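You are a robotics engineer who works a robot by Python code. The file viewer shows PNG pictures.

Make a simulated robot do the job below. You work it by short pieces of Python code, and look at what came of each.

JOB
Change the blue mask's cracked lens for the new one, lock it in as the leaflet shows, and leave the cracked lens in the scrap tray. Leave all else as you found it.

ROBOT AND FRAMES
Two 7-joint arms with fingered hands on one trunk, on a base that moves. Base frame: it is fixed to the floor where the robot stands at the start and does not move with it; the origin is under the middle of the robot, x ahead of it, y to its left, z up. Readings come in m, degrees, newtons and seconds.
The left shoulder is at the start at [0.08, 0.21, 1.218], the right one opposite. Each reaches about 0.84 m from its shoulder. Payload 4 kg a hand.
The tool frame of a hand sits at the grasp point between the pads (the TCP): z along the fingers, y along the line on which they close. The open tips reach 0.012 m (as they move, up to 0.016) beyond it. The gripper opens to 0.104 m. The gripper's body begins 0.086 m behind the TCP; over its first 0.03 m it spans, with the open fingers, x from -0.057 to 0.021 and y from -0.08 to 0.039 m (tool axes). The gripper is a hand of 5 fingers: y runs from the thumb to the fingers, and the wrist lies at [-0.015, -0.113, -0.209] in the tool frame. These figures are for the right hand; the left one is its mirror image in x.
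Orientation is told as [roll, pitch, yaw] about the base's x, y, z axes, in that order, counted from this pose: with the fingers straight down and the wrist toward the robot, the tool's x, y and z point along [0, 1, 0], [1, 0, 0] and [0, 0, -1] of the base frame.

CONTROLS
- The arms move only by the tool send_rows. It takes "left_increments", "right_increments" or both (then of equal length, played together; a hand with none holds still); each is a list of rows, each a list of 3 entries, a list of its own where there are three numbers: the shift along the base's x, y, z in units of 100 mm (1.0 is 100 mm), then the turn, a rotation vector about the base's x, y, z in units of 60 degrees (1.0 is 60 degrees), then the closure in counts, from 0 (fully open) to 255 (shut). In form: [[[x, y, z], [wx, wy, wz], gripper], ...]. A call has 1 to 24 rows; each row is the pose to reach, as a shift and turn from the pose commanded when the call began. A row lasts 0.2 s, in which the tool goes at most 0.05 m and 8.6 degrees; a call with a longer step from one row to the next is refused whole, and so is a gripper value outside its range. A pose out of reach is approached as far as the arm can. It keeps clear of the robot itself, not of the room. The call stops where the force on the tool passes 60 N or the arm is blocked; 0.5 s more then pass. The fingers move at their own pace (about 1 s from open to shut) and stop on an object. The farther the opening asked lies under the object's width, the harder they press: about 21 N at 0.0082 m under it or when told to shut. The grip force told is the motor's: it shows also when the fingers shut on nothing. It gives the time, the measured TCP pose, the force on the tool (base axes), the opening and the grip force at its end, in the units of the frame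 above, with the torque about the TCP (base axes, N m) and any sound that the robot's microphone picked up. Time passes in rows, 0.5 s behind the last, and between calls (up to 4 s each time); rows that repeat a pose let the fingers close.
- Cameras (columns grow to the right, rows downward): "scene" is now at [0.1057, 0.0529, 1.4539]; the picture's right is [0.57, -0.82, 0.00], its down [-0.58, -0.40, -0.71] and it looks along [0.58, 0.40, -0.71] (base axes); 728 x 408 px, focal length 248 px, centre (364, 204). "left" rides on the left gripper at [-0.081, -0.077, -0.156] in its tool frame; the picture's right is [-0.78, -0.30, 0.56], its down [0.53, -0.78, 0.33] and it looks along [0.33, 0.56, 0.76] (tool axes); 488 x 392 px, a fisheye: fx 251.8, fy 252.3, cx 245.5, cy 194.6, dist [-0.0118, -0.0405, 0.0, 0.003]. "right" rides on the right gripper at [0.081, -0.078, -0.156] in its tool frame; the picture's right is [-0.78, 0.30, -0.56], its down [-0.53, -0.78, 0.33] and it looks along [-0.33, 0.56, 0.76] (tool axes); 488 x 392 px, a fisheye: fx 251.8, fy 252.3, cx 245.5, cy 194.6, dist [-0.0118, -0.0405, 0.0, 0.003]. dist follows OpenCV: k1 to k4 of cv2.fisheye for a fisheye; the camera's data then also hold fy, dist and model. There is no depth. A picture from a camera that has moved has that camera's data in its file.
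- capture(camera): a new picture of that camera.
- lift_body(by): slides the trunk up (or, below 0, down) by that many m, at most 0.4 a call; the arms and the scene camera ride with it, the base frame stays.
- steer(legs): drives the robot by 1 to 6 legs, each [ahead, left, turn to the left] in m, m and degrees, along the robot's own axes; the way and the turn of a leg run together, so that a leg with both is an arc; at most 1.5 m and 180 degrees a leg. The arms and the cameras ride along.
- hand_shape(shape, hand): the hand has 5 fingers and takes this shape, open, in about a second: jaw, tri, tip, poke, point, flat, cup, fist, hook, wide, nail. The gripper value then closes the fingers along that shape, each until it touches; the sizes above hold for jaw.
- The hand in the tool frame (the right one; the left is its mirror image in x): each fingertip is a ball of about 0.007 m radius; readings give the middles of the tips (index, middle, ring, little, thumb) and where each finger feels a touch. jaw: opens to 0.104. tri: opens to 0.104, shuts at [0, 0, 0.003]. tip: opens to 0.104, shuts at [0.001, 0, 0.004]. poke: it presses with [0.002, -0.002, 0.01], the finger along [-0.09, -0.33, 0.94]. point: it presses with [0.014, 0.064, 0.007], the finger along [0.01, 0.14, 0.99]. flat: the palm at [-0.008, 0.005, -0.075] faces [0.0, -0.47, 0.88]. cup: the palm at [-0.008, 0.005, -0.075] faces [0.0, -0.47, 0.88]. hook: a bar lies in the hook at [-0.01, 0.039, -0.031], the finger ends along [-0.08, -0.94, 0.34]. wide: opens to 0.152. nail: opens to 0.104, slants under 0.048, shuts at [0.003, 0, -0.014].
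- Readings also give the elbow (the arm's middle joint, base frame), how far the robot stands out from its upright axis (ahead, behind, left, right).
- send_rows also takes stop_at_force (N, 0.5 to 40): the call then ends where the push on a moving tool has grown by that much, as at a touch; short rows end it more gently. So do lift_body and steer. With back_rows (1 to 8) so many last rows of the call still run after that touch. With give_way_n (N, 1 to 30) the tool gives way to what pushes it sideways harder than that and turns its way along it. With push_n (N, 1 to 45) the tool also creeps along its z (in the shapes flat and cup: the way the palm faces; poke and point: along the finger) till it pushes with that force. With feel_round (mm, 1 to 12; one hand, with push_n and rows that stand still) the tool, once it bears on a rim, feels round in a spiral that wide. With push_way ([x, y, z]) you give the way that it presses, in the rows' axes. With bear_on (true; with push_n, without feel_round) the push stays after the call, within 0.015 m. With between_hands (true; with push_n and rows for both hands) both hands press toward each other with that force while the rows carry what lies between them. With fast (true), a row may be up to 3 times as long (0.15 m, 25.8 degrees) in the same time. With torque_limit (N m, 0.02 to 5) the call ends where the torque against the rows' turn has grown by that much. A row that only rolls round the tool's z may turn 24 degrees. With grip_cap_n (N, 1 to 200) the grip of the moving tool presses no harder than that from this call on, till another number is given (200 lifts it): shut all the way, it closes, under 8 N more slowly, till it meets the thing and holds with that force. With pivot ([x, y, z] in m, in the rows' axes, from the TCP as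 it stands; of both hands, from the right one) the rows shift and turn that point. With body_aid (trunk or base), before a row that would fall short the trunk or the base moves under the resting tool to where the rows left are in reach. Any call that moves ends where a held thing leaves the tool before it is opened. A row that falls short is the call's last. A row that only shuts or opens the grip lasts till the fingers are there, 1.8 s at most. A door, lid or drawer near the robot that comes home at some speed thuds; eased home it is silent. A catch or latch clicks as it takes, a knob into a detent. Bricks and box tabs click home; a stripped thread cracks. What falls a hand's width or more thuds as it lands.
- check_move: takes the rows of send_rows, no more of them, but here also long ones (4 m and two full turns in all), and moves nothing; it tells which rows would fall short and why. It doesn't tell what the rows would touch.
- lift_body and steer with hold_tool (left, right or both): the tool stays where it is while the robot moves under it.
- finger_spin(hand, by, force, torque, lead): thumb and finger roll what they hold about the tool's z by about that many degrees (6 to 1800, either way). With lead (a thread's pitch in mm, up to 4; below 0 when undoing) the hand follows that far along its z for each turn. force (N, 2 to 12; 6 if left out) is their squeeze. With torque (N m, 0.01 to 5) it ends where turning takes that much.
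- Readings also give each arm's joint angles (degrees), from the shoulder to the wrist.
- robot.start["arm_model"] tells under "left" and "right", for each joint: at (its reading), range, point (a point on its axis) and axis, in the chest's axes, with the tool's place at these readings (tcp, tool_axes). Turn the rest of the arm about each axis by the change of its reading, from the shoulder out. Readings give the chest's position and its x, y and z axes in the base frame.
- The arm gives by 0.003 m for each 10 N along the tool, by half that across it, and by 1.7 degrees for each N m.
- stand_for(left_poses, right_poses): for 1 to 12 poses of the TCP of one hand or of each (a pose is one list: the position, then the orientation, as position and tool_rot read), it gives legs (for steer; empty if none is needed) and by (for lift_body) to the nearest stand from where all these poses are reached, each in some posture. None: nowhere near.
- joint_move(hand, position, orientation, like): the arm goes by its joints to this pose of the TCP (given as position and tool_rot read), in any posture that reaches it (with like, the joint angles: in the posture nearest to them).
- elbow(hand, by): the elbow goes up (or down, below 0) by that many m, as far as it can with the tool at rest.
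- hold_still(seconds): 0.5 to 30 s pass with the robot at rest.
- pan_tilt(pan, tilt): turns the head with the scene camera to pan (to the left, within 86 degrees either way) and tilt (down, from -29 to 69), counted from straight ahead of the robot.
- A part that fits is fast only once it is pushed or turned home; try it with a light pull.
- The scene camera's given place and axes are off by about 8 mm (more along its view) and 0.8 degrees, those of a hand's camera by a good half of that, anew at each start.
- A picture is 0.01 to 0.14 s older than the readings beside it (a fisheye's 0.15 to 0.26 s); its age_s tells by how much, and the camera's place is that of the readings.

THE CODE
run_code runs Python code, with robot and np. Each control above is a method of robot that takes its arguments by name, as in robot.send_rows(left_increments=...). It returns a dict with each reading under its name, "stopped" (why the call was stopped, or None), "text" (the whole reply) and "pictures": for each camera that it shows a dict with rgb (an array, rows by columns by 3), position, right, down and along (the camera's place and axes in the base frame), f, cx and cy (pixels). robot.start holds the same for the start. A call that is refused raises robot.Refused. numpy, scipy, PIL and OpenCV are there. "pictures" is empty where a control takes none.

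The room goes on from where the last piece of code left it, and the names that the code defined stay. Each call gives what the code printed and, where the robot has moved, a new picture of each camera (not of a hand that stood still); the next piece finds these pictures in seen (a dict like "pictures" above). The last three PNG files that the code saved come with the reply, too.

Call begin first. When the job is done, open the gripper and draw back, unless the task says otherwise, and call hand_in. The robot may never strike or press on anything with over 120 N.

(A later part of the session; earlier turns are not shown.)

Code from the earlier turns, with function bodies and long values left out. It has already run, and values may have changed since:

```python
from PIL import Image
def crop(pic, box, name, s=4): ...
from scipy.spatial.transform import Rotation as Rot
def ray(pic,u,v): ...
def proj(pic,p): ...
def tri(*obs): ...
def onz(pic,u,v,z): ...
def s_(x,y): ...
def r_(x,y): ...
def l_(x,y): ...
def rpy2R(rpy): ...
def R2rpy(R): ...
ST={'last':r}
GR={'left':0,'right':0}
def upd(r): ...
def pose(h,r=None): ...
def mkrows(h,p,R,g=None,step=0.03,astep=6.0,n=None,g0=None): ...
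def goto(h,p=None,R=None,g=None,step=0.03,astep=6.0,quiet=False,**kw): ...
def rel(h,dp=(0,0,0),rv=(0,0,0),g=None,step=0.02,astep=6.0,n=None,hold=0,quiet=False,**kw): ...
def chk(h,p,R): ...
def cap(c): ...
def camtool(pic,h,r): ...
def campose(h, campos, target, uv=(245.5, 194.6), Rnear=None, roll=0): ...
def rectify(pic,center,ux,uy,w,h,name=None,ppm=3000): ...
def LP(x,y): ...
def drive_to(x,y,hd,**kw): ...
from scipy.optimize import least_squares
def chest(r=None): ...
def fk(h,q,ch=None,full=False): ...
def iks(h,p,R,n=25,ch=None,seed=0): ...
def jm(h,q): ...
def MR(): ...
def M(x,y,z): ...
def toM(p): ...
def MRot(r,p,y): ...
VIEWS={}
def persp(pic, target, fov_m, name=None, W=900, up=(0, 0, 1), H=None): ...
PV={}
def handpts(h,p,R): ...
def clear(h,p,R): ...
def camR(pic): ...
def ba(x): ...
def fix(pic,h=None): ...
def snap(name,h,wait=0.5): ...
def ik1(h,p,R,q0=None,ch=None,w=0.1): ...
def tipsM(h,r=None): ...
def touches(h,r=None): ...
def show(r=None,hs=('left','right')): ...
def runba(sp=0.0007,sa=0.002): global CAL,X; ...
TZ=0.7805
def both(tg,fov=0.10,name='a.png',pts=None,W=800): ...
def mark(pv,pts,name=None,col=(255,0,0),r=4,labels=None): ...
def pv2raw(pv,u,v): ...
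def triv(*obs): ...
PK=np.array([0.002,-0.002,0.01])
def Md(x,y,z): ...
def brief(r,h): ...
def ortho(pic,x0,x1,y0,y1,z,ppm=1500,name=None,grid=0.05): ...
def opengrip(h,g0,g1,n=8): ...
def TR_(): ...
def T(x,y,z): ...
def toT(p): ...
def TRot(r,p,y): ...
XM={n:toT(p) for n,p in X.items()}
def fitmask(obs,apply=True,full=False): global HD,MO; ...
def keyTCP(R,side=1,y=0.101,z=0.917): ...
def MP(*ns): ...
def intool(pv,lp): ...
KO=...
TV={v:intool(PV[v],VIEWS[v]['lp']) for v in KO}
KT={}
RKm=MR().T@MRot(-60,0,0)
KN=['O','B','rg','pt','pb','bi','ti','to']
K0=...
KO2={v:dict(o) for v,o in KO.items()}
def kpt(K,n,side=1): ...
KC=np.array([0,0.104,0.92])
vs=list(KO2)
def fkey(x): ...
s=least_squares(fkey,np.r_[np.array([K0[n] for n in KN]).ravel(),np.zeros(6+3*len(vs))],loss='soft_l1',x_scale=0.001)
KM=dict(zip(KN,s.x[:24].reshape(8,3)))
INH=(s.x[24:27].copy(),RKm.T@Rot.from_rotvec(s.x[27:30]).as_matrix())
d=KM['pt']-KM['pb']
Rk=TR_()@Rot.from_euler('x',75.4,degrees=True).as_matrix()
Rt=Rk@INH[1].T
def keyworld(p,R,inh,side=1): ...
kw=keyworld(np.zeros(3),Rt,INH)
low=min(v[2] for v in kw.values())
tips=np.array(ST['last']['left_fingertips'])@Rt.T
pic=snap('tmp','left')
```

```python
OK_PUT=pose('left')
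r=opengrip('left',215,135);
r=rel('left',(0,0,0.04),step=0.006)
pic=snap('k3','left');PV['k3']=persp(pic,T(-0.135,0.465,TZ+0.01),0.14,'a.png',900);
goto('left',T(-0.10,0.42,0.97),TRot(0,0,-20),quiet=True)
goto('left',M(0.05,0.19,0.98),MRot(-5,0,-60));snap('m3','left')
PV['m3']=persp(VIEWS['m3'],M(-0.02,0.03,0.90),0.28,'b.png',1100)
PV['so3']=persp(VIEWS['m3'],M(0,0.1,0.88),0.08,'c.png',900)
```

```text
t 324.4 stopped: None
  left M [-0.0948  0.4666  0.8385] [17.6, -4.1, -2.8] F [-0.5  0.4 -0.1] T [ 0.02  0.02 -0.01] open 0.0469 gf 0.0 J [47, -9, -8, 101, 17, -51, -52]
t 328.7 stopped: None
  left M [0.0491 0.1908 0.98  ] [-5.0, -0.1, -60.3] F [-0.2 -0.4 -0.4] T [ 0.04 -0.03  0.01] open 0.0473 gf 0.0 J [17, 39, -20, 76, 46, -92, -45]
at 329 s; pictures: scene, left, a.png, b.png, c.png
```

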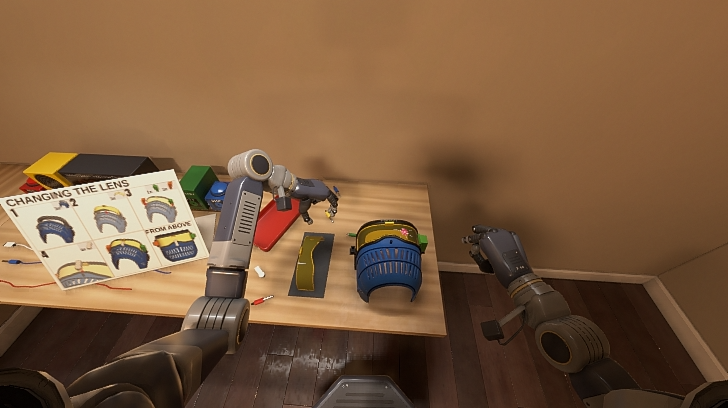

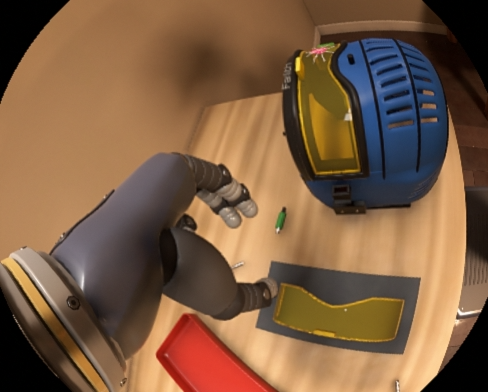

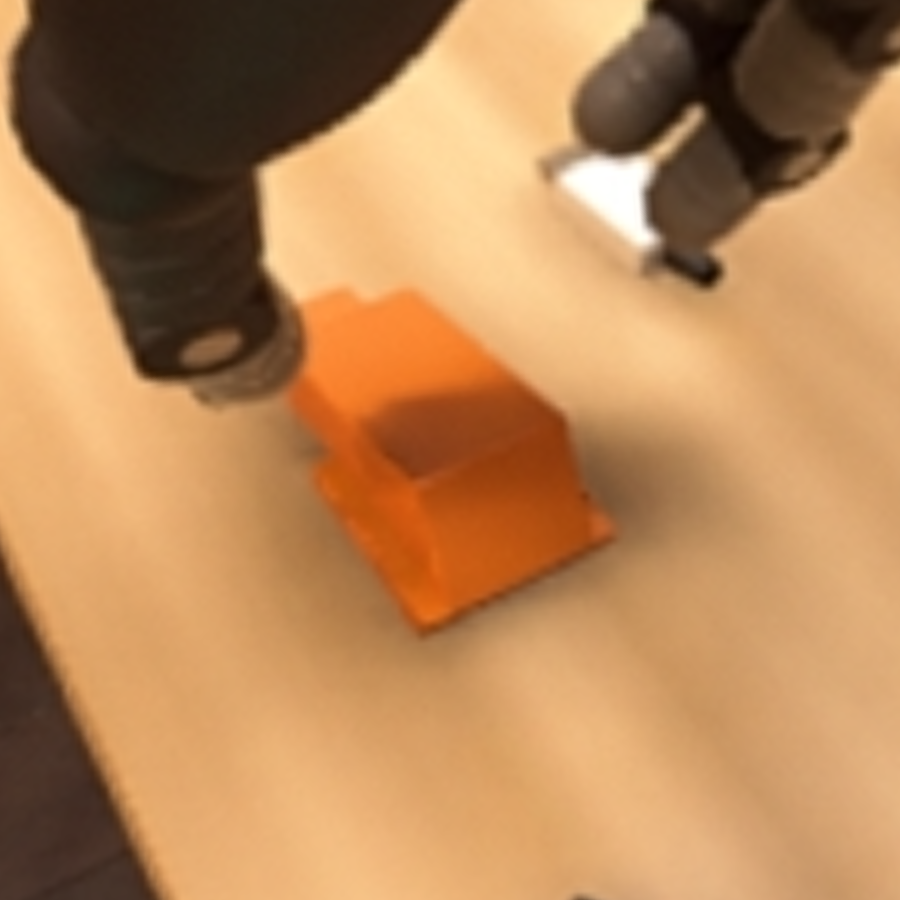

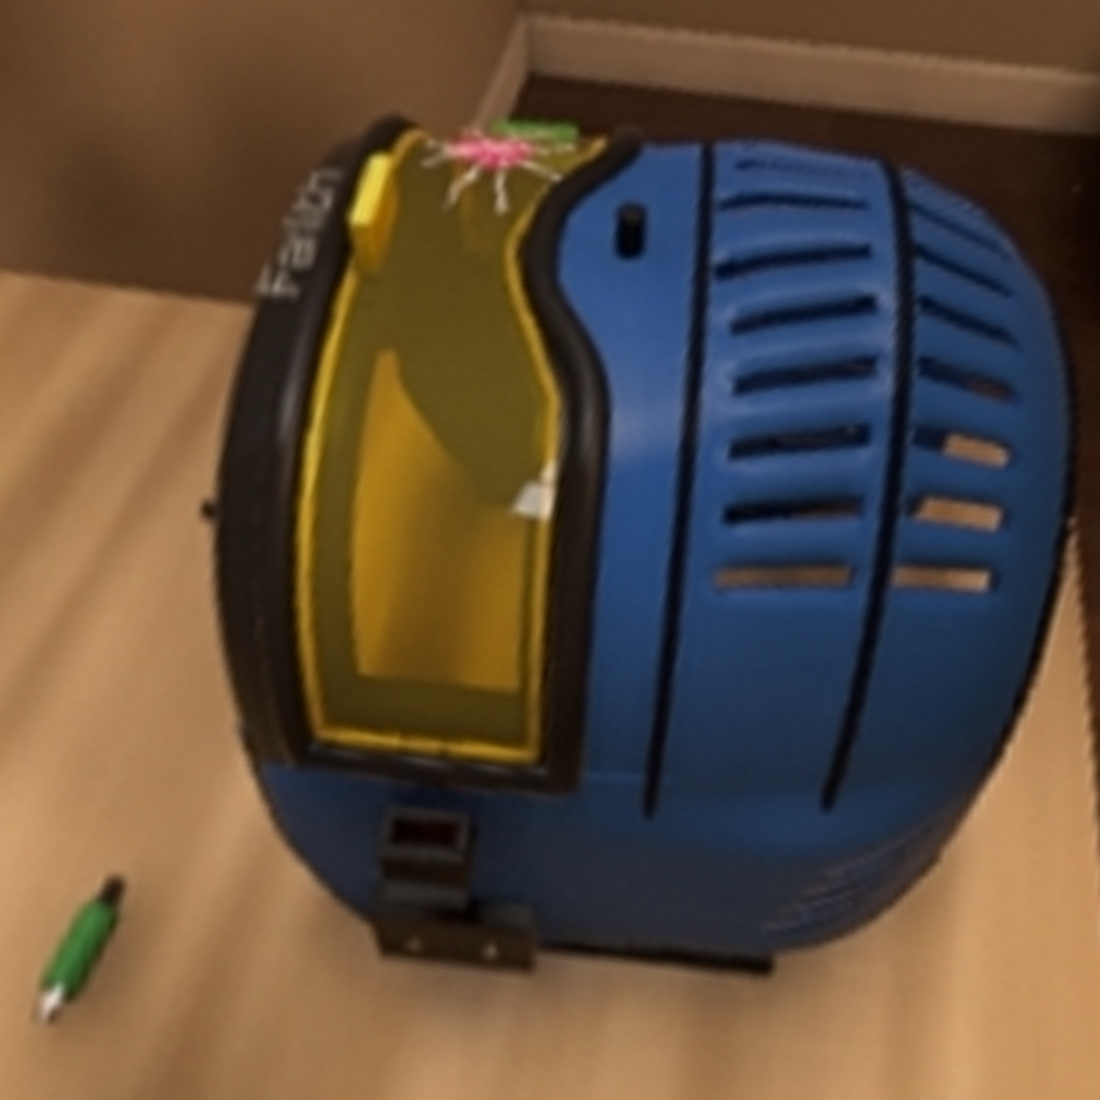

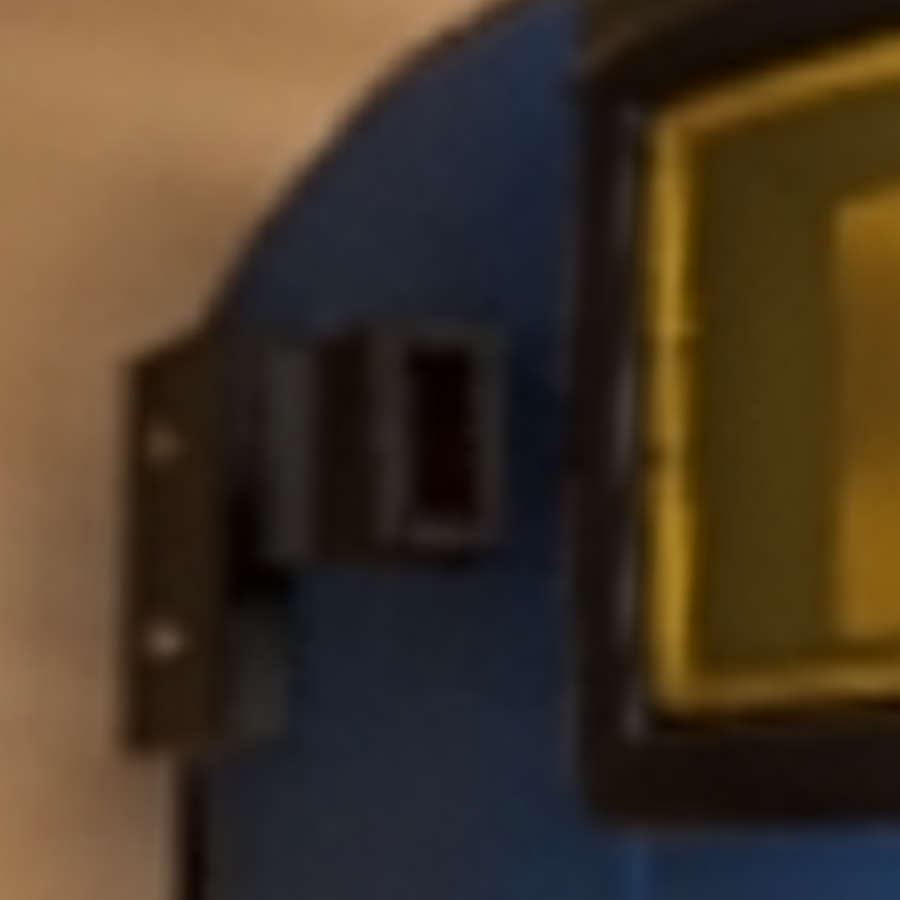

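```python
goto('left',M(0.03,0.18,0.97),MRot(0,0,-10));snap('m4','left')
PV['m4']=persp(VIEWS['m4'],M(-0.02,0.04,0.90),0.26,'a.png',1100)
goto('left',M(-0.10,0.16,1.03),MRot(-12,-40,-12),quiet=True)
goto('right',M(-0.02,-0.21,1.02),MRot(10,-20,15),quiet=True)
r=upd(robot.hand_shape(shape='tri',hand='right'));GR['right']=0
goto('right',M(0.03,-0.18,0.97),MRot(0,0,15),g=150);snap('m5','right')
PV['m5']=persp(VIEWS['m5'],M(-0.02,-0.04,0.90),0.26,'b.png',1100);print(toM(ST['last']['right_elbow']),toM(ST['last']['left_elbow']))
```

```text
t 331.4 stopped: None
  left M [0.0297 0.1784 0.9689] [0.2, -0.2, -10.1] F [-0.  -0.4 -0.5] T [ 0.    0.   -0.01] open 0.0473 gf 0.0 J [8, 23, -23, 99, 4, -83, 9]
t 337.6 stopped: None
  right M [ 0.0123 -0.1898  0.9874] [3.6, -7.3, 15.3] F [-0.3  0.3  0. ] T [-0.01 -0.01 -0.01] open 0.0471 gf 0.1 J [-106, -54, 94, 101, 53, -55, 7]
   + right hand out of reach, approached as far as the arm can row 3 (row 3: joint 1 at its end (1 is at the shoulder); short by 0.008 m and 2.0 degrees)
[-0.385  -0.3724  1.1154] [-0.5945  0.2921  1.0593]
at 338 s; pictures: scene, right, left, a.png, b.png
```

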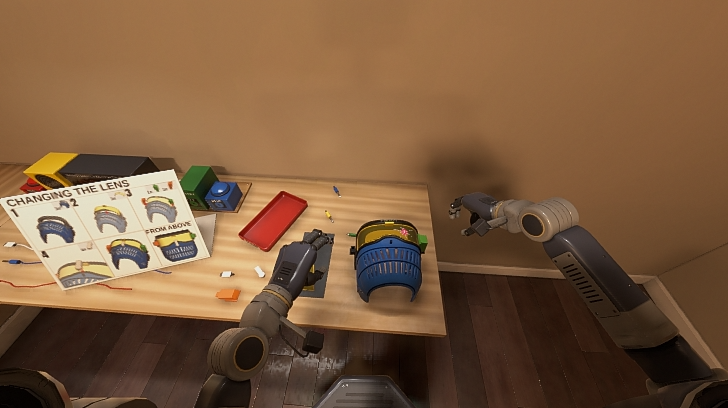

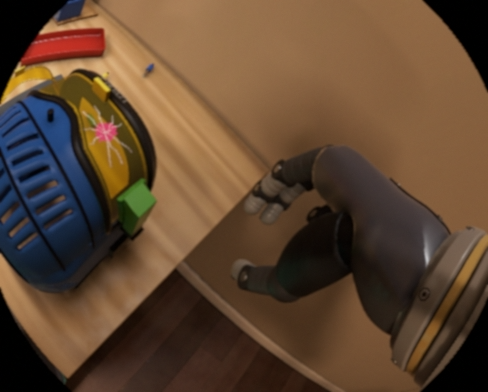

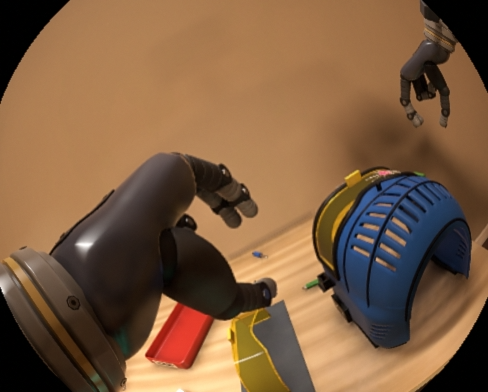

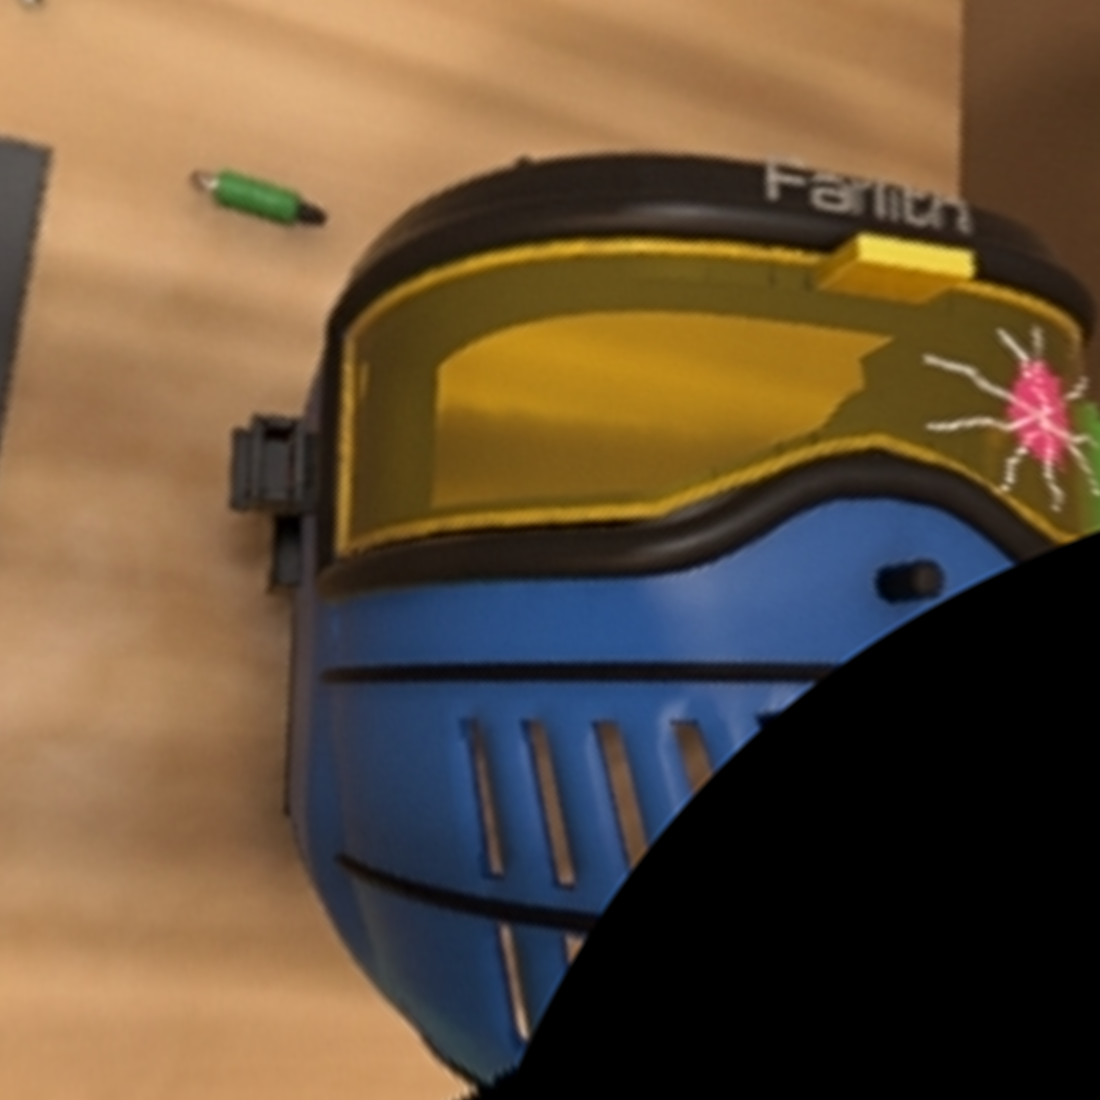

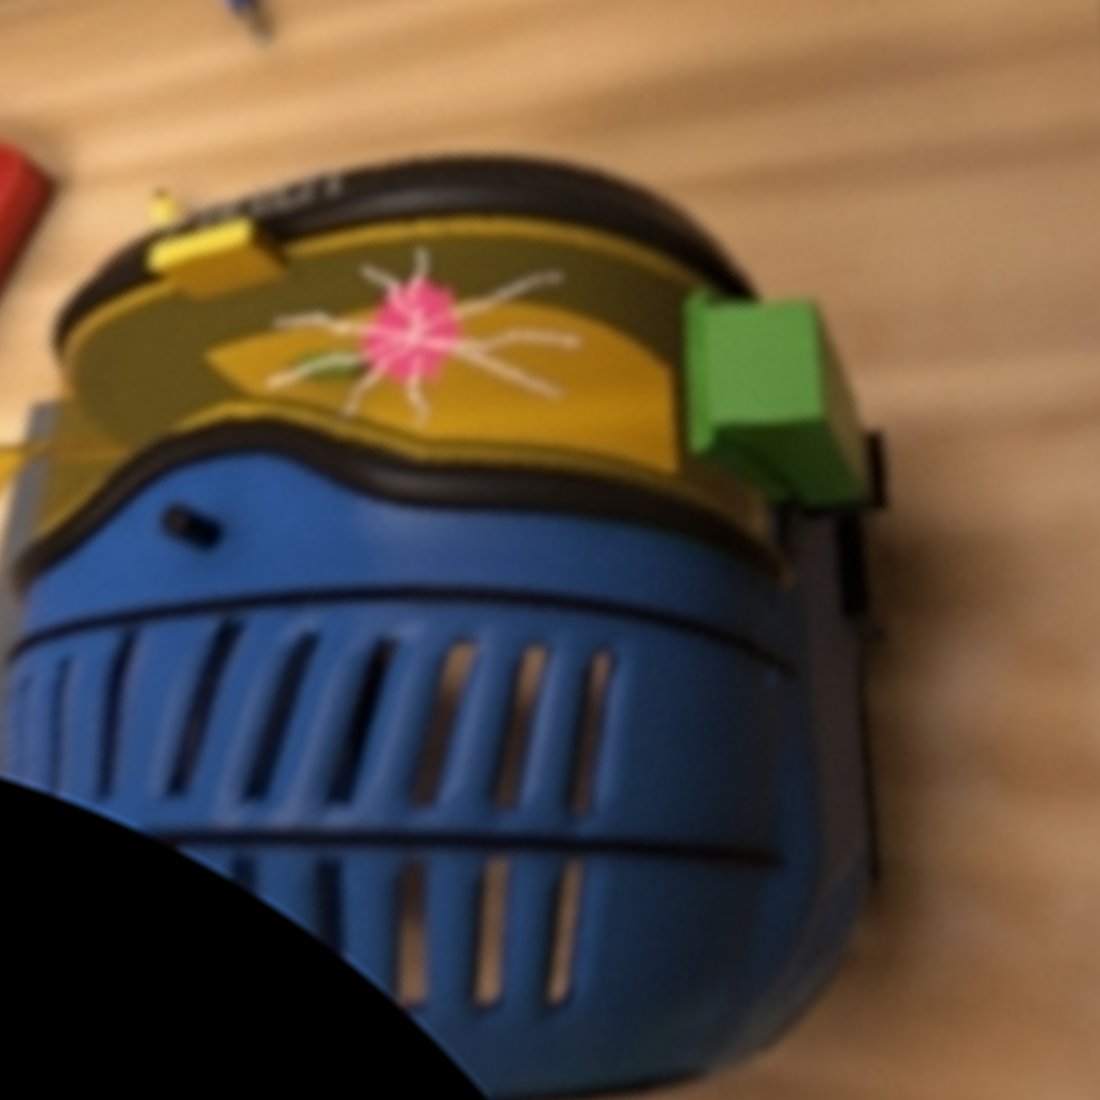

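```python
XM.pop('bCn')
o={'m3':dict(sL1=(416,945),sL2=(491,950),fLN=(772,972),l1L=(649,815),l2L=(826,809),peg=(631,213),stL=(207,511),tFL=(349,222),tNL=(371,224),pink=(493,151),gON=(578,125)),
'm4':dict(peg=(926,578),l1L=(322,677),l2L=(338,860),stL=(523,161),tFL=(859,236),tNL=(858,256),tFR=(975,254),tNR=(974,274),pink=(1040,411),fLN=(285,815)),
'm5':dict(gOF=(813,302),gON=(823,421),gBN=(865,501),peg=(177,520),pink=(413,336),l1R=(795,672),l2R=(783,859),tFR=(247,221),tNR=(250,241),fRN=(877,885))}
for v in o: fitmask({v:o[v]},False)
fitmask(o)
for n,obs in dict(lensF=(('m3',318,738),('m4',349,340)),lensN=(('m3',538,757),('m4',341,555)),sockC=(('m3',427,830),('m4',276,462))).items():
    p,e=tri(*[(PV[v],a,b) for v,a,b in obs]);print(n,toM(p),e)
for uv in[(410,345),(472,345),(410,525),(472,525),(375,320),(505,325),(375,545),(500,545)]: print(uv,toM(onz(PV['so3'],*uv,0.883)))
goto('right',M(-0.06,-0.22,1.03),MRot(0,-30,10))
r=upd(robot.elbow(hand='right',by=-0.3));show(r,('right',))
```

```text
mask in table frame [0.0017 0.001 ] yaw 5.01 [] rms mm 0.37 max 0.9
mask in table frame [0.0026 0.0016] yaw 4.83 [] rms mm 0.47 max 1.2
mask in table frame [0.0022 0.0026] yaw 4.91 [] rms mm 0.55 max 1.2
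mask in table frame [0.002  0.0018] yaw 4.97 [] rms mm 0.62 max 1.5
lensF [0.0256 0.0892 0.8967] [0.0001, 0.0001]
lensN [-0.0253  0.0899  0.8999] [0.0004, 0.0004]
sockC [-0.0018  0.1039  0.8857] [0.0, 0.0]
(410, 345) [0.0069 0.1065 0.883 ]
(472, 345) [0.0073 0.1005 0.883 ]
(410, 525) [-0.0091  0.1064  0.883 ]
(472, 525) [-0.0088  0.1004  0.883 ]
(375, 320) [0.0089 0.1098 0.883 ]
(505, 325) [0.0094 0.0972 0.883 ]
(375, 545) [-0.0109  0.1096  0.883 ]
(500, 545) [-0.0104  0.0978  0.883 ]
t 339.4 stopped: None
  right M [-0.0618 -0.2211  1.0278] [-0.1, -30.1, 10.4] F [ 0.3 -0.6  0.6] T [-0.01  0.    0.  ] open 0.0431 gf 0.1 J [-63, -46, 70, 121, 49, -32, -7]
t 340.9 stopped: None
  right M [-0.0607 -0.2184  1.0295] [-0.3, -30.0, 10.4] F [-0.4  0.5 -0.1] T [-0.01  0.    0.  ] open 0.0431 gf 0.1 J [-38, -13, 68, 121, 51, -59, -37]
   + right hand out of reach, approached as far as the arm can row 1
at 341 s; pictures: scene, right
```

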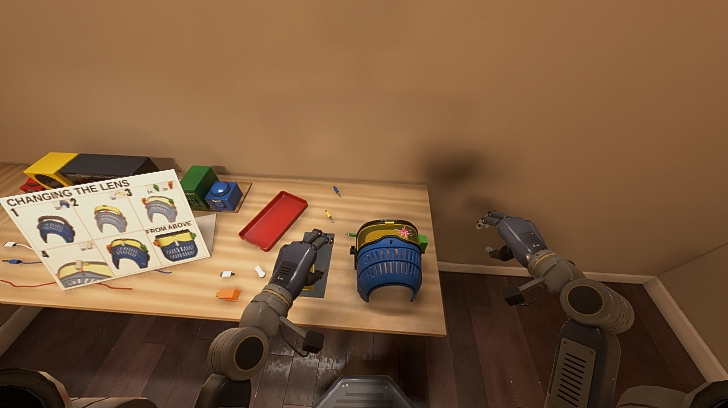

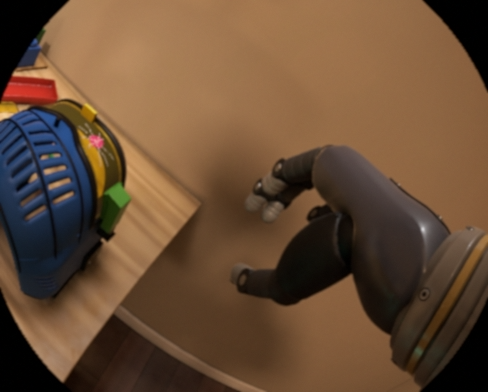

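```python
p=M(-0.01,-0.23,1.02);R=MRot(25,-10,5)
e,q,el=ik1('right',p,R,[15,15,0,105,40,-80,-10]);print(e,q,el)
q0=np.array(ST['last']['right_joint angles']);print(np.round([toM(fk('right',q0+(np.array(q)-q0)*s)[0]) for s in np.linspace(0,1,6)],2).tolist())
r=upd(robot.joint_move(hand='right',position=p.tolist(),orientation=R2rpy(R).tolist(),like=q));show(r,('right',))
r=upd(robot.hand_shape(shape='poke',hand='left'));GR['left']=0
PKL=PK*[-1,1,1];RPL=MRot(-12,-42,-15)
goto('left',M(-0.08,0.02,1.015)-RPL@PKL,RPL)
goto('left',M(-0.054,-0.018,0.992)-RPL@PKL,RPL,step=0.01)
```

```text
err 0.00 margin 31 [57.0, 26.0, -30.0, 96.0, 55.0, -84.0, -15.0] [0.38, -0.06, 1.02]
[[-0.06, -0.22, 1.03], [-0.05, -0.18, 1.01], [-0.02, -0.15, 1.03], [0.0, -0.15, 1.04], [0.01, -0.18, 1.04], [-0.01, -0.23, 1.02]]
t 344.8 stopped: None
  right M [-0.0092 -0.2291  1.0187] [25.0, -10.0, 4.8] F [-0.1  0.  -0.1] T [0.02 0.   0.05] open 0.0431 gf 0.1 J [56, 26, -27, 96, 55, -85, -15]
t 348.3 stopped: None
  left M [-0.0845  0.0275  1.0236] [-11.8, -42.0, -15.2] F [-0.4  0.4  0.4] T [-0.03  0.02  0.01] open 0.0 gf 0.0 J [30, -31, -53, 117, -1, -18, -14]
   + the left forearm leant on something, up to 5 N 
t 350.3 stopped: None
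  left M [-0.0568 -0.0148  0.9999] [-11.8, -42.0, -15.3] F [-0.3  0.4  0.6] T [-0.01 -0.02  0.  ] open 0.0 gf 0.0 J [42, -25, -68, 105, -20, -15, 5]
at 350 s; pictures: scene, right, left
```

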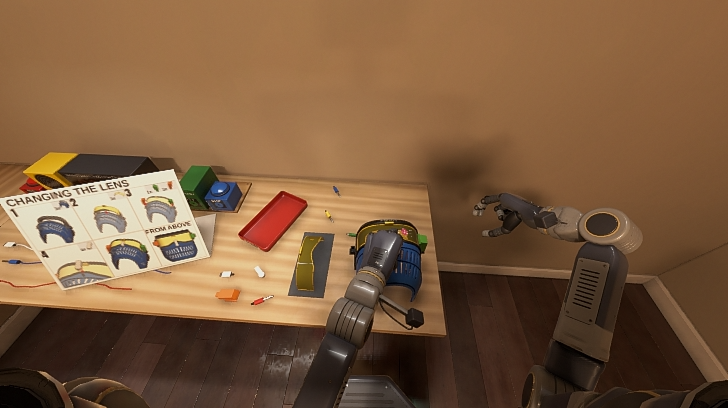

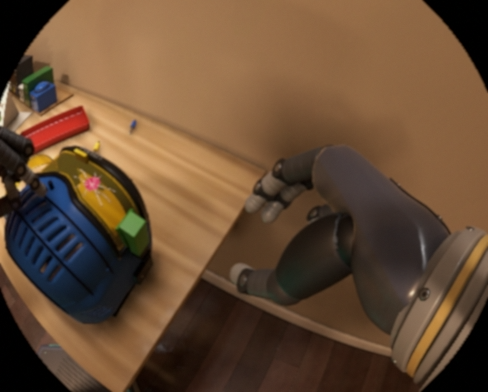

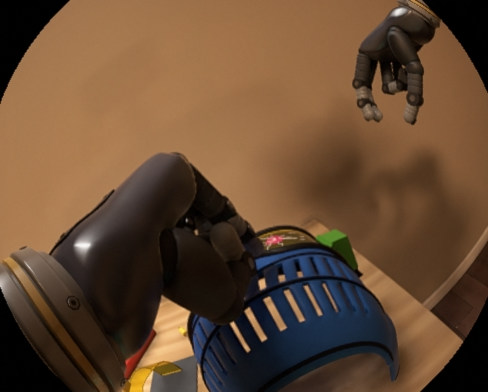

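```python
def armchest(h,q=None):
    q=ST['last'][h+'_joint angles'] if q is None else q
    a,b,c=fk(h,q,(np.zeros(3),np.eye(3)),True);return 'elbow',c[3].round(3).tolist(),'wrist',c[5].round(3).tolist()
print(armchest('left'));print(armchest('left',[30,-31,-53,117,-1,-18,-14]))
print(armchest('right',[-25,-23,6,112,39,-6,-28]))
print(ST['last']['stands out'])
for rpy in[(-12,-42,-15),(-12,-35,-35),(-15,-25,-35)]:
    R=MRot(*rpy);p=M(-0.054,-0.018,0.975)-R@PKL;e,q,el=ik1('left',p,R,[0,0,-20,105,30,-30,-20]);print(rpy,e,q,armchest('left',q))
```

```text
('elbow', [-0.035, 0.132, -0.268], 'wrist', [0.244, 0.027, -0.223])
('elbow', [-0.072, 0.14, -0.251], 'wrist', [0.215, 0.067, -0.198])
('elbow', [-0.045, -0.267, -0.269], 'wrist', [0.238, -0.167, -0.253])
[0.563, 0.27, 0.3, 0.469]
(-12, -42, -15) err 0.00 margin 44 [-14.0, -8.0, -30.0, 103.0, -54.0, -26.0, 60.0] ('elbow', [0.024, 0.232, -0.294], 'wrist', [0.24, 0.03, -0.243])
(-12, -35, -35) err 0.00 margin 42 [-16.0, -3.0, -12.0, 105.0, 27.0, -33.0, -18.0] ('elbow', [0.046, 0.222, -0.298], 'wrist', [0.301, 0.087, -0.216])
(-15, -25, -35) err 0.00 margin 42 [7.0, 5.0, -36.0, 105.0, 24.0, -48.0, -6.0] ('elbow', [0.087, 0.221, -0.3], 'wrist', [0.326, 0.082, -0.183])
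at 350 s; pictures: none, as the robot has not moved
```

```python
RPL=MRot(-12,-24,-32)
goto('left',M(-0.054,-0.018,0.997)-RPL@PKL,RPL,step=0.01,astep=3);print(armchest('left'))
RG=MRot(60,0,0);pg=keyTCP(RG,-1,y=0.1012,z=0.9165)
goto('right',pg-RG[:,2]*0.06+[0,0,0.01],RG,g=150,quiet=True)
goto('right',pg-RG[:,2]*0.03,RG,step=0.01);print(armchest('right'))
r=rel('left',(0,0,-0.032),step=0.0015,stop_at_force=3)
GK_=['gOF','gON','gIN','gPF','gPN','gBF','gBN','sR1','sR2']
pic=snap('tmp','right');pv=persp(pic,M(0,-0.10,0.905),0.12,None,1000);mark(pv,MP(*GK_),'a.png');
```

```text
t 352.8 stopped: None
  left M [-0.0536 -0.0131  1.0063] [-12.3, -23.9, -31.5] F [-0.8  0.2  0. ] T [-0.04  0.02  0.  ] open 0.0 gf 0.0 J [34, 21, -78, 109, 10, -51, 26]
('elbow', [0.153, 0.284, -0.28], 'wrist', [0.314, 0.065, -0.152])
t 355.8 stopped: None
  right M [ 0.0004 -0.1301  0.9326] [60.1, 0.0, 0.5] F [-1.  -0.6  0.6] T [0.   0.   0.01] open 0.0431 gf 0.0 J [48, 18, -26, 74, 73, -75, -13]
('elbow', [0.121, -0.272, -0.292], 'wrist', [0.398, -0.387, -0.272])
t 360.0 stopped: stopped in row 19 (left hand): the force on the tool changed by as much as was asked; the commanded pose now l
  left M [-0.0539 -0.0128  0.9831] [-12.4, -24.0, -31.5] F [-1.4 -0.3  2.5] T [-0.03 -0.03  0.03] open 0.0 gf 0.0 J [39, 17, -82, 106, 9, -47, 22]
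    touch {'I': ([-0.0002, -0.0003, 0.0082], [-0.0524, -0.016, 0.9757])}
at 360 s; pictures: scene, right, left, a.png
```

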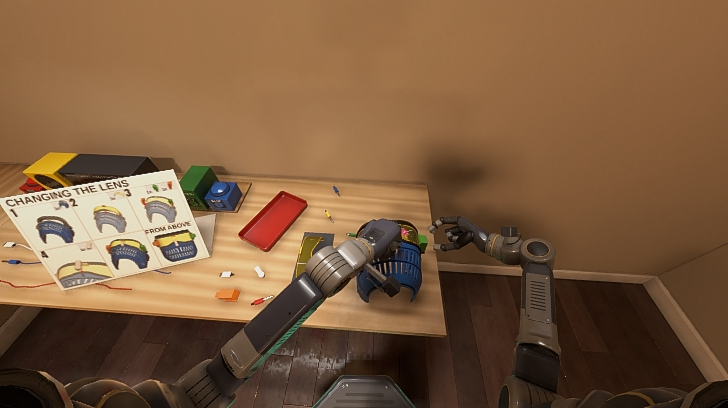

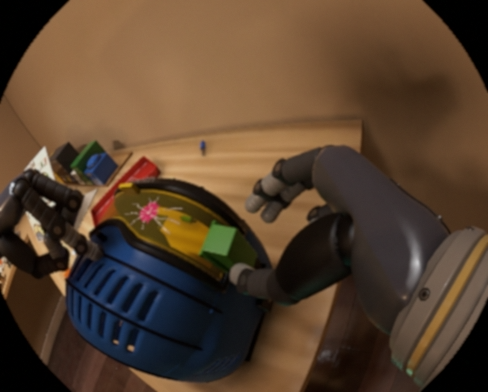

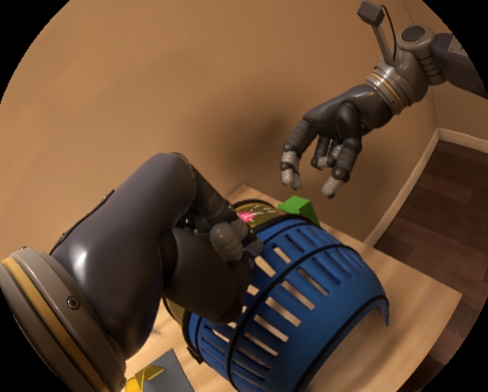

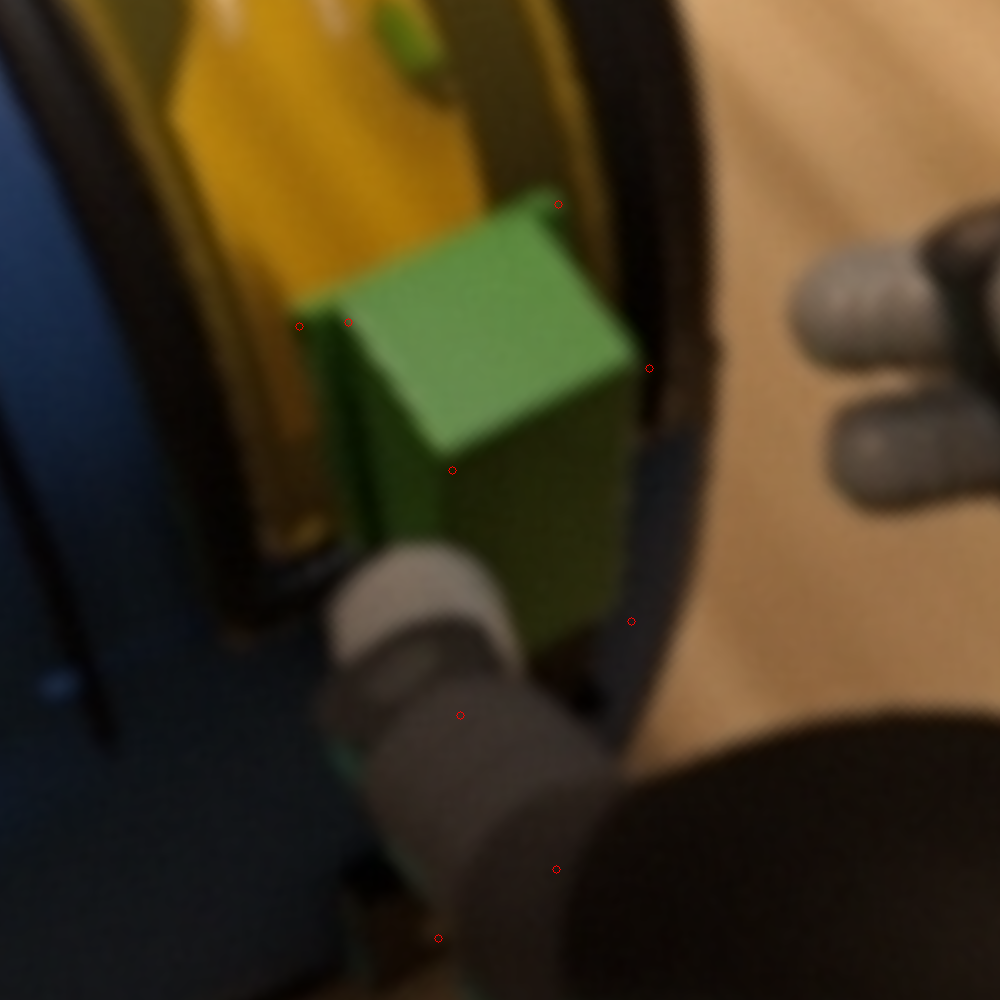

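```python
r=rel('left',n=7,push_n=18,push_way=[0,0,-1],bear_on=True)
r=rel('right',RG[:,2]*0.030+Md(0,0,0.001),step=0.002,g=160,stop_at_force=3);print(tipsM('right')[[0,1,4]])
pic=snap('tmp','right');pv=persp(pic,M(0,-0.10,0.905),0.12,None,1000);mark(pv,MP(*GK_),'a.png');
```

```text
t 362.1 stopped: None
  left M [-0.0543 -0.0127  0.9819] [-12.6, -24.9, -31.5] F [ 0.6 -0.2 18. ] T [-0.05 -0.08 -0.03] open 0.0 gf 0.0 J [40, 16, -82, 106, 9, -45, 21]
    touch {'I': ([-0.0006, 0.0003, 0.0079], [-0.0525, -0.0164, 0.9752])}
   + left_mean force [1.0, -0.24, 14.66]
   + left_still pressing with 18
   + right_mean force [-0.25, -0.09, -0.07]
t 365.6 stopped: None
  right M [ 0.0023 -0.1032  0.9194] [60.1, -0.1, 0.2] F [ 0.5 -0.8 -0.2] T [-0.01  0.02  0.02] open 0.0392 gf 0.0 J [46, 15, -27, 74, 73, -71, -13]
    touch {'I': ([0.0128, 0.0278, 0.0127], [0.03, -0.0858, 0.9242])}
   + left_still pressing with 18
[[ 0.0293 -0.095   0.926 ]
 [ 0.0288 -0.1051  0.9101]
 [-0.0249 -0.1     0.9179]]
at 366 s; pictures: scene, right, a.png
```

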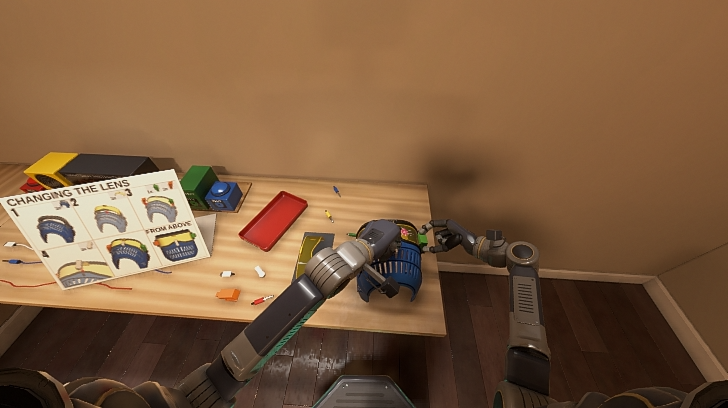

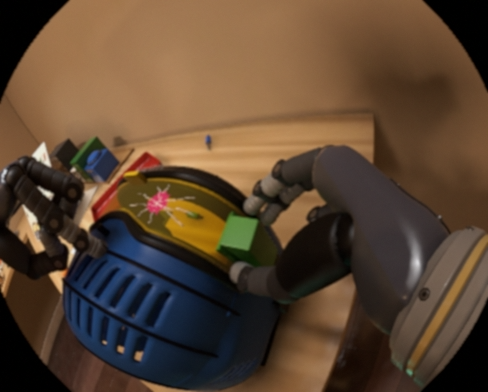

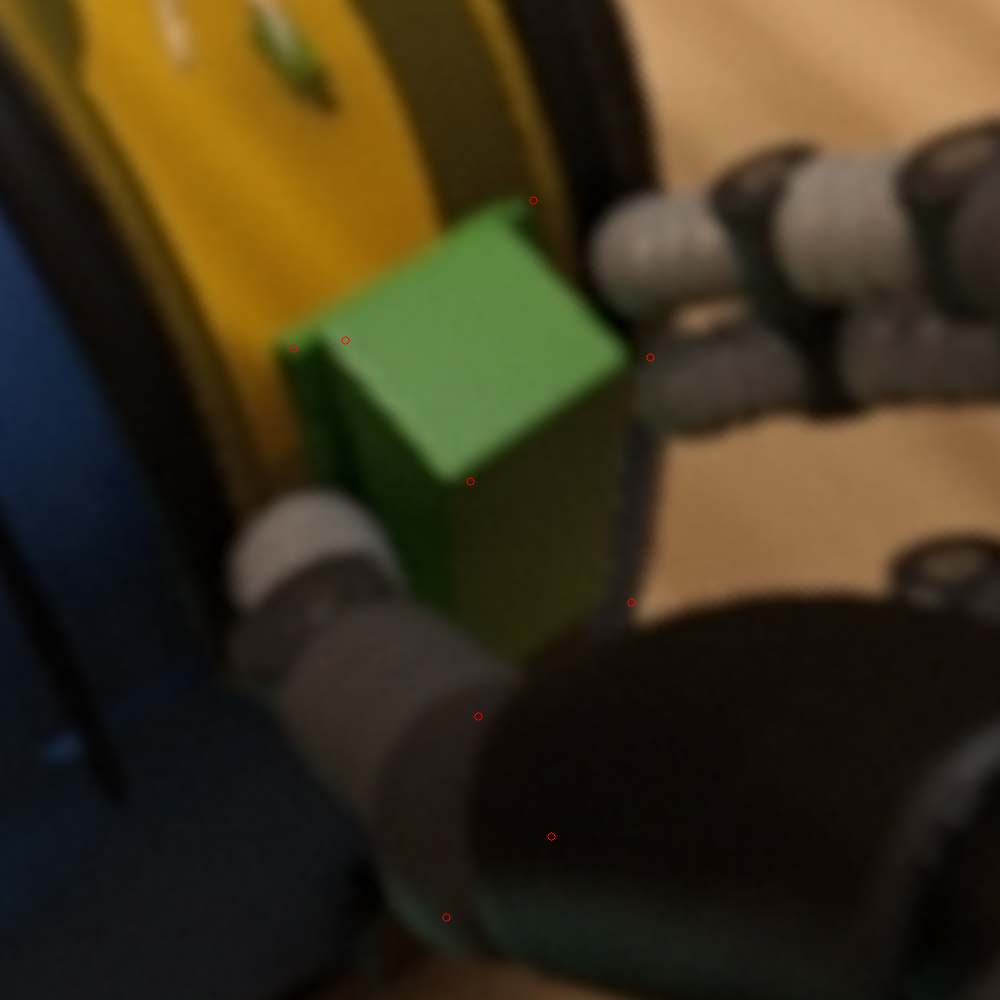

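```python
r=rel('right',Md(-0.0035,-0.0005,-0.0005),n=2,quiet=True)
r=rel('right',g=255,hold=2,grip_cap_n=17);print(tipsM('right')[[0,1,4]])
pic=snap('gk0','right');pv=persp(pic,M(0,-0.10,0.905),0.12,None,800);a=mark(pv,MP(*GK_));PV['gk0']=pv
for i in range(11):
    r=rel('right',(0,0,0.0012),hold=3,quiet=True);f=brief(r,'right')
    if f[2]<-14 or r['stopped'] or 'heard' in r: break
if 'heard' in r: r=rel('right',n=2,grip_cap_n=8,quiet=True)
print(touches('right'))
pic=snap('tmp','right');pv=persp(pic,M(0,-0.10,0.905),0.12,None,800);b=mark(pv,MP(*GK_))
Image.fromarray(np.hstack([a,b])).save('a.png')
```

```text
t 369.7 stopped: None
  right M [-0.0019 -0.1033  0.9191] [60.1, -0.2, 0.1] F [ 2.2 -0.1  0.7] T [ 0.02 -0.06 -0.1 ] open 0.0218 gf 16.7 J [46, 15, -27, 74, 73, -72, -14]
    touch {'I': ([0.009, 0.0154, 0.0058], [0.0134, -0.0938, 0.9241]), 'M': ([-0.0085, 0.0133, 0.0039], [0.0114, -0.1042, 0.9098]), 'T': ([0.0, -0.0123, 0.0033], [-0.0142, -0.1005, 0.9174])}
   + left_mean force [-3.85, 1.13, 17.36]
   + left_still pressing with 18
   + right_mean force [0.97, 0.02, 0.23]
[[ 0.0159 -0.0957  0.9241]
 [ 0.0166 -0.1047  0.9094]
 [-0.0188 -0.1002  0.9176]]
M [-0.0008 -0.1052  0.9197] F [ 0.9  0.  -1.5] T [-0.01 -0.03 -0.07] open 0.0216 gf 17.1 | other [-0.0549 -0.0113  0.9821] [-3.4  2.2 17.2]  
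M [-0.0012 -0.1053  0.9202] F [ 2.  -0.6 -5.2] T [ 0.01  0.01 -0.07] open 0.0214 gf 16.7 | other [-0.0546 -0.0114  0.9821] [-4.1  2.3 17.8]  
M [-0.0012 -0.1053  0.9202] F [ 2.9 -0.1 -5.7] T [ 0.    0.   -0.06] open 0.0214 gf 17.1 | other [-0.0546 -0.0114  0.9821] [-4.1  2.6 17.7]  
M [-0.0007 -0.1041  0.9216] F [ 1.  -1.1 -9. ] T [-0.    0.03 -0.07] open 0.0211 gf 17.0 | other [-0.0548 -0.0113  0.9821] [-4.   2.8 17.8]  
M [-0.0019 -0.1046  0.9248] F [0.8 0.1 0.2] T [ 0.01 -0.06  0.  ] open 0.0208 gf 17.0 | other [-0.055  -0.0112  0.982 ] [-3.   2.2 17.1] {'heard': 'pop'} 
{'I': ([0.009, 0.0141, 0.0054], [0.012, -0.0956, 0.9296]), 'M': ([-0.009, 0.0145, 0.0036], [0.0124, -0.1062, 0.9149]), 'T': ([0.001, -0.0128, 0.0034], [-0.0149, -0.1015, 0.9236])}
at 377 s; pictures: scene, right, a.png
```

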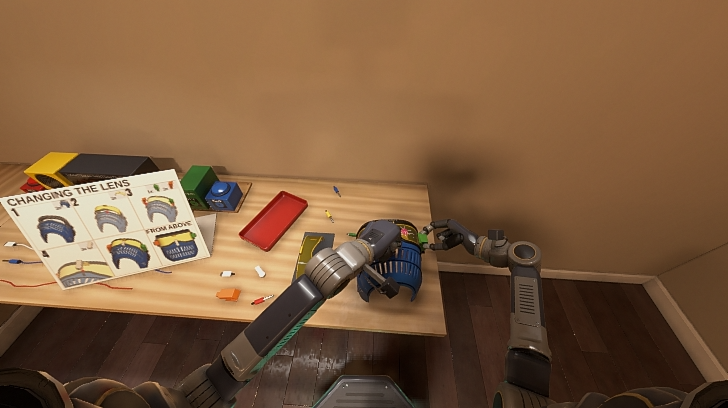

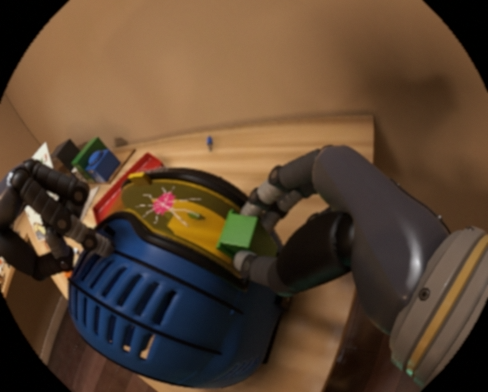

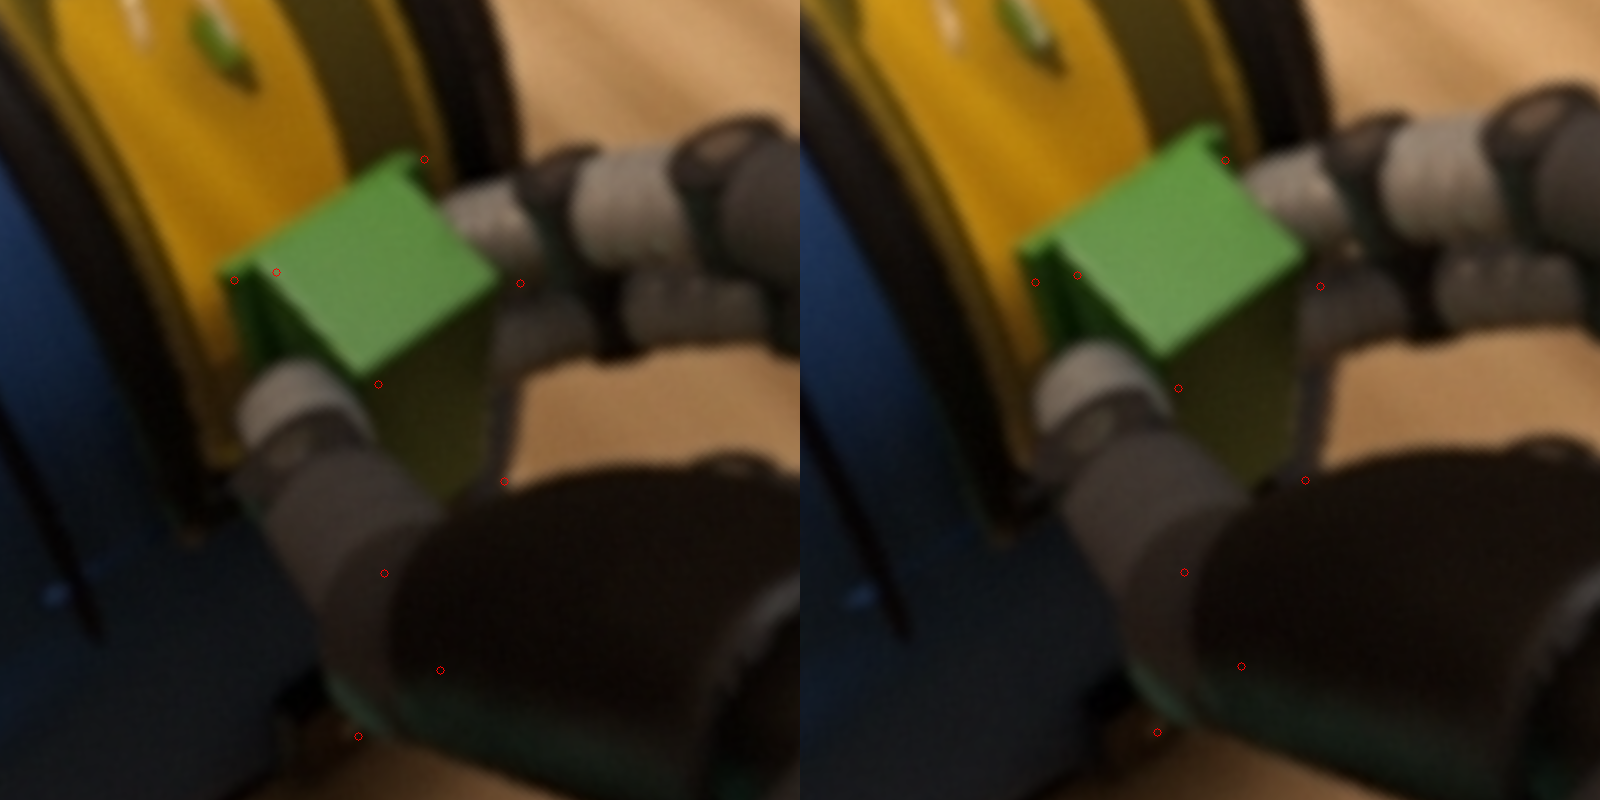

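```python
G_OUT=pose('right')
for i in range(5):
    r=rel('right',(0,0,0.005),step=0.0025,hold=2,quiet=True);f=brief(r,'right')
    if np.linalg.norm(f)>3 or r['stopped']: break
pic=snap('tmp','left');persp(pic,M(0,-0.10,0.93),0.14,'a.png',900)
r=rel('right',Md(0,-0.08,0.02),step=0.012)
r=rel('left',(0,0,0.035),step=0.004)
goto('left',M(-0.02,0.04,1.05),MRot(0,-5,-10))
r=upd(robot.hand_shape(shape='tri',hand='left'));GR['left']=0
goto('left',M(0.04,0.08,1.03),MRot(0,0,0),g=185);snap('m6','left')
PV['m6']=persp(VIEWS['m6'],M(-0.01,0.0,0.94),0.28,'b.png',1100)
```

```text
M [-0.0027 -0.1033  0.9295] F [ 1.   0.  -0.4] T [ 0.05 -0.09  0.01] open 0.0211 gf 7.7 | other [-0.0546 -0.0114  0.9821] [-2.7  2.  17.6]  
M [-0.0044 -0.104   0.9346] F [ 0.3 -0.3  0.1] T [0.02 0.02 0.03] open 0.0211 gf 8.0 | other [-0.0547 -0.0114  0.9821] [-2.6  1.3 16.4]  
M [-0.0023 -0.1044  0.9399] F [-0.1  0.5  0.6] T [ 0.03  0.02 -0.02] open 0.0211 gf 7.9 | other [-0.0546 -0.0114  0.9821] [-3.   1.6 17.3]  
M [-0.002  -0.1049  0.9459] F [-0.1  0.2 -0.5] T [ 0.01  0.02 -0.01] open 0.0211 gf 8.1 | other [-0.0546 -0.0114  0.9821] [-2.3  1.2 17.3]  
M [-0.003  -0.1048  0.9503] F [-0.1 -0.2 -0.1] T [ 0.02 -0.04 -0.01] open 0.0214 gf 8.2 | other [-0.0546 -0.0114  0.9821] [-2.1  1.7 17. ]  
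t 383.8 stopped: None
  right M [-0.0025 -0.1852  0.9711] [60.1, -0.2, 0.4] F [-0.5 -0.4 -0.2] T [ 0.03  0.01 -0.02] open 0.0218 gf 8.0 J [51, 24, -22, 73, 74, -84, -11]
    touch {'I': ([0.0093, 0.0135, 0.0055], [0.0109, -0.1757, 0.9765]), 'M': ([-0.009, 0.0133, 0.004], [0.0108, -0.1861, 0.9614]), 'T': ([0.0008, -0.0127, 0.0031], [-0.0152, -0.1822, 0.9702])}
   + left_still pressing with 18
t 386.1 stopped: None
  left M [-0.0525 -0.0149  1.0067] [-12.4, -23.8, -31.6] F [-0.1 -0.3 -0.3] T [-0.    0.02 -0.01] open 0.0 gf 0.1 J [34, 21, -77, 109, 10, -51, 25]
t 387.8 stopped: None
  left M [-0.0218  0.0415  1.0504] [0.1, -5.1, -10.0] F [ 1.1 -0.2  1. ] T [0.   0.   0.03] open 0.0 gf 0.0 J [6, 45, -57, 104, 8, -98, 48]
t 390.2 stopped: None
  left M [0.0412 0.0805 1.0339] [0.2, -0.1, -0.0] F [ 0.4 -0.5  0.6] T [ 0.01 -0.03  0.  ] open 0.0406 gf 0.1 J [7, 48, -52, 91, 11, -96, 49]
at 391 s; pictures: scene, right, left, a.png, b.png
```

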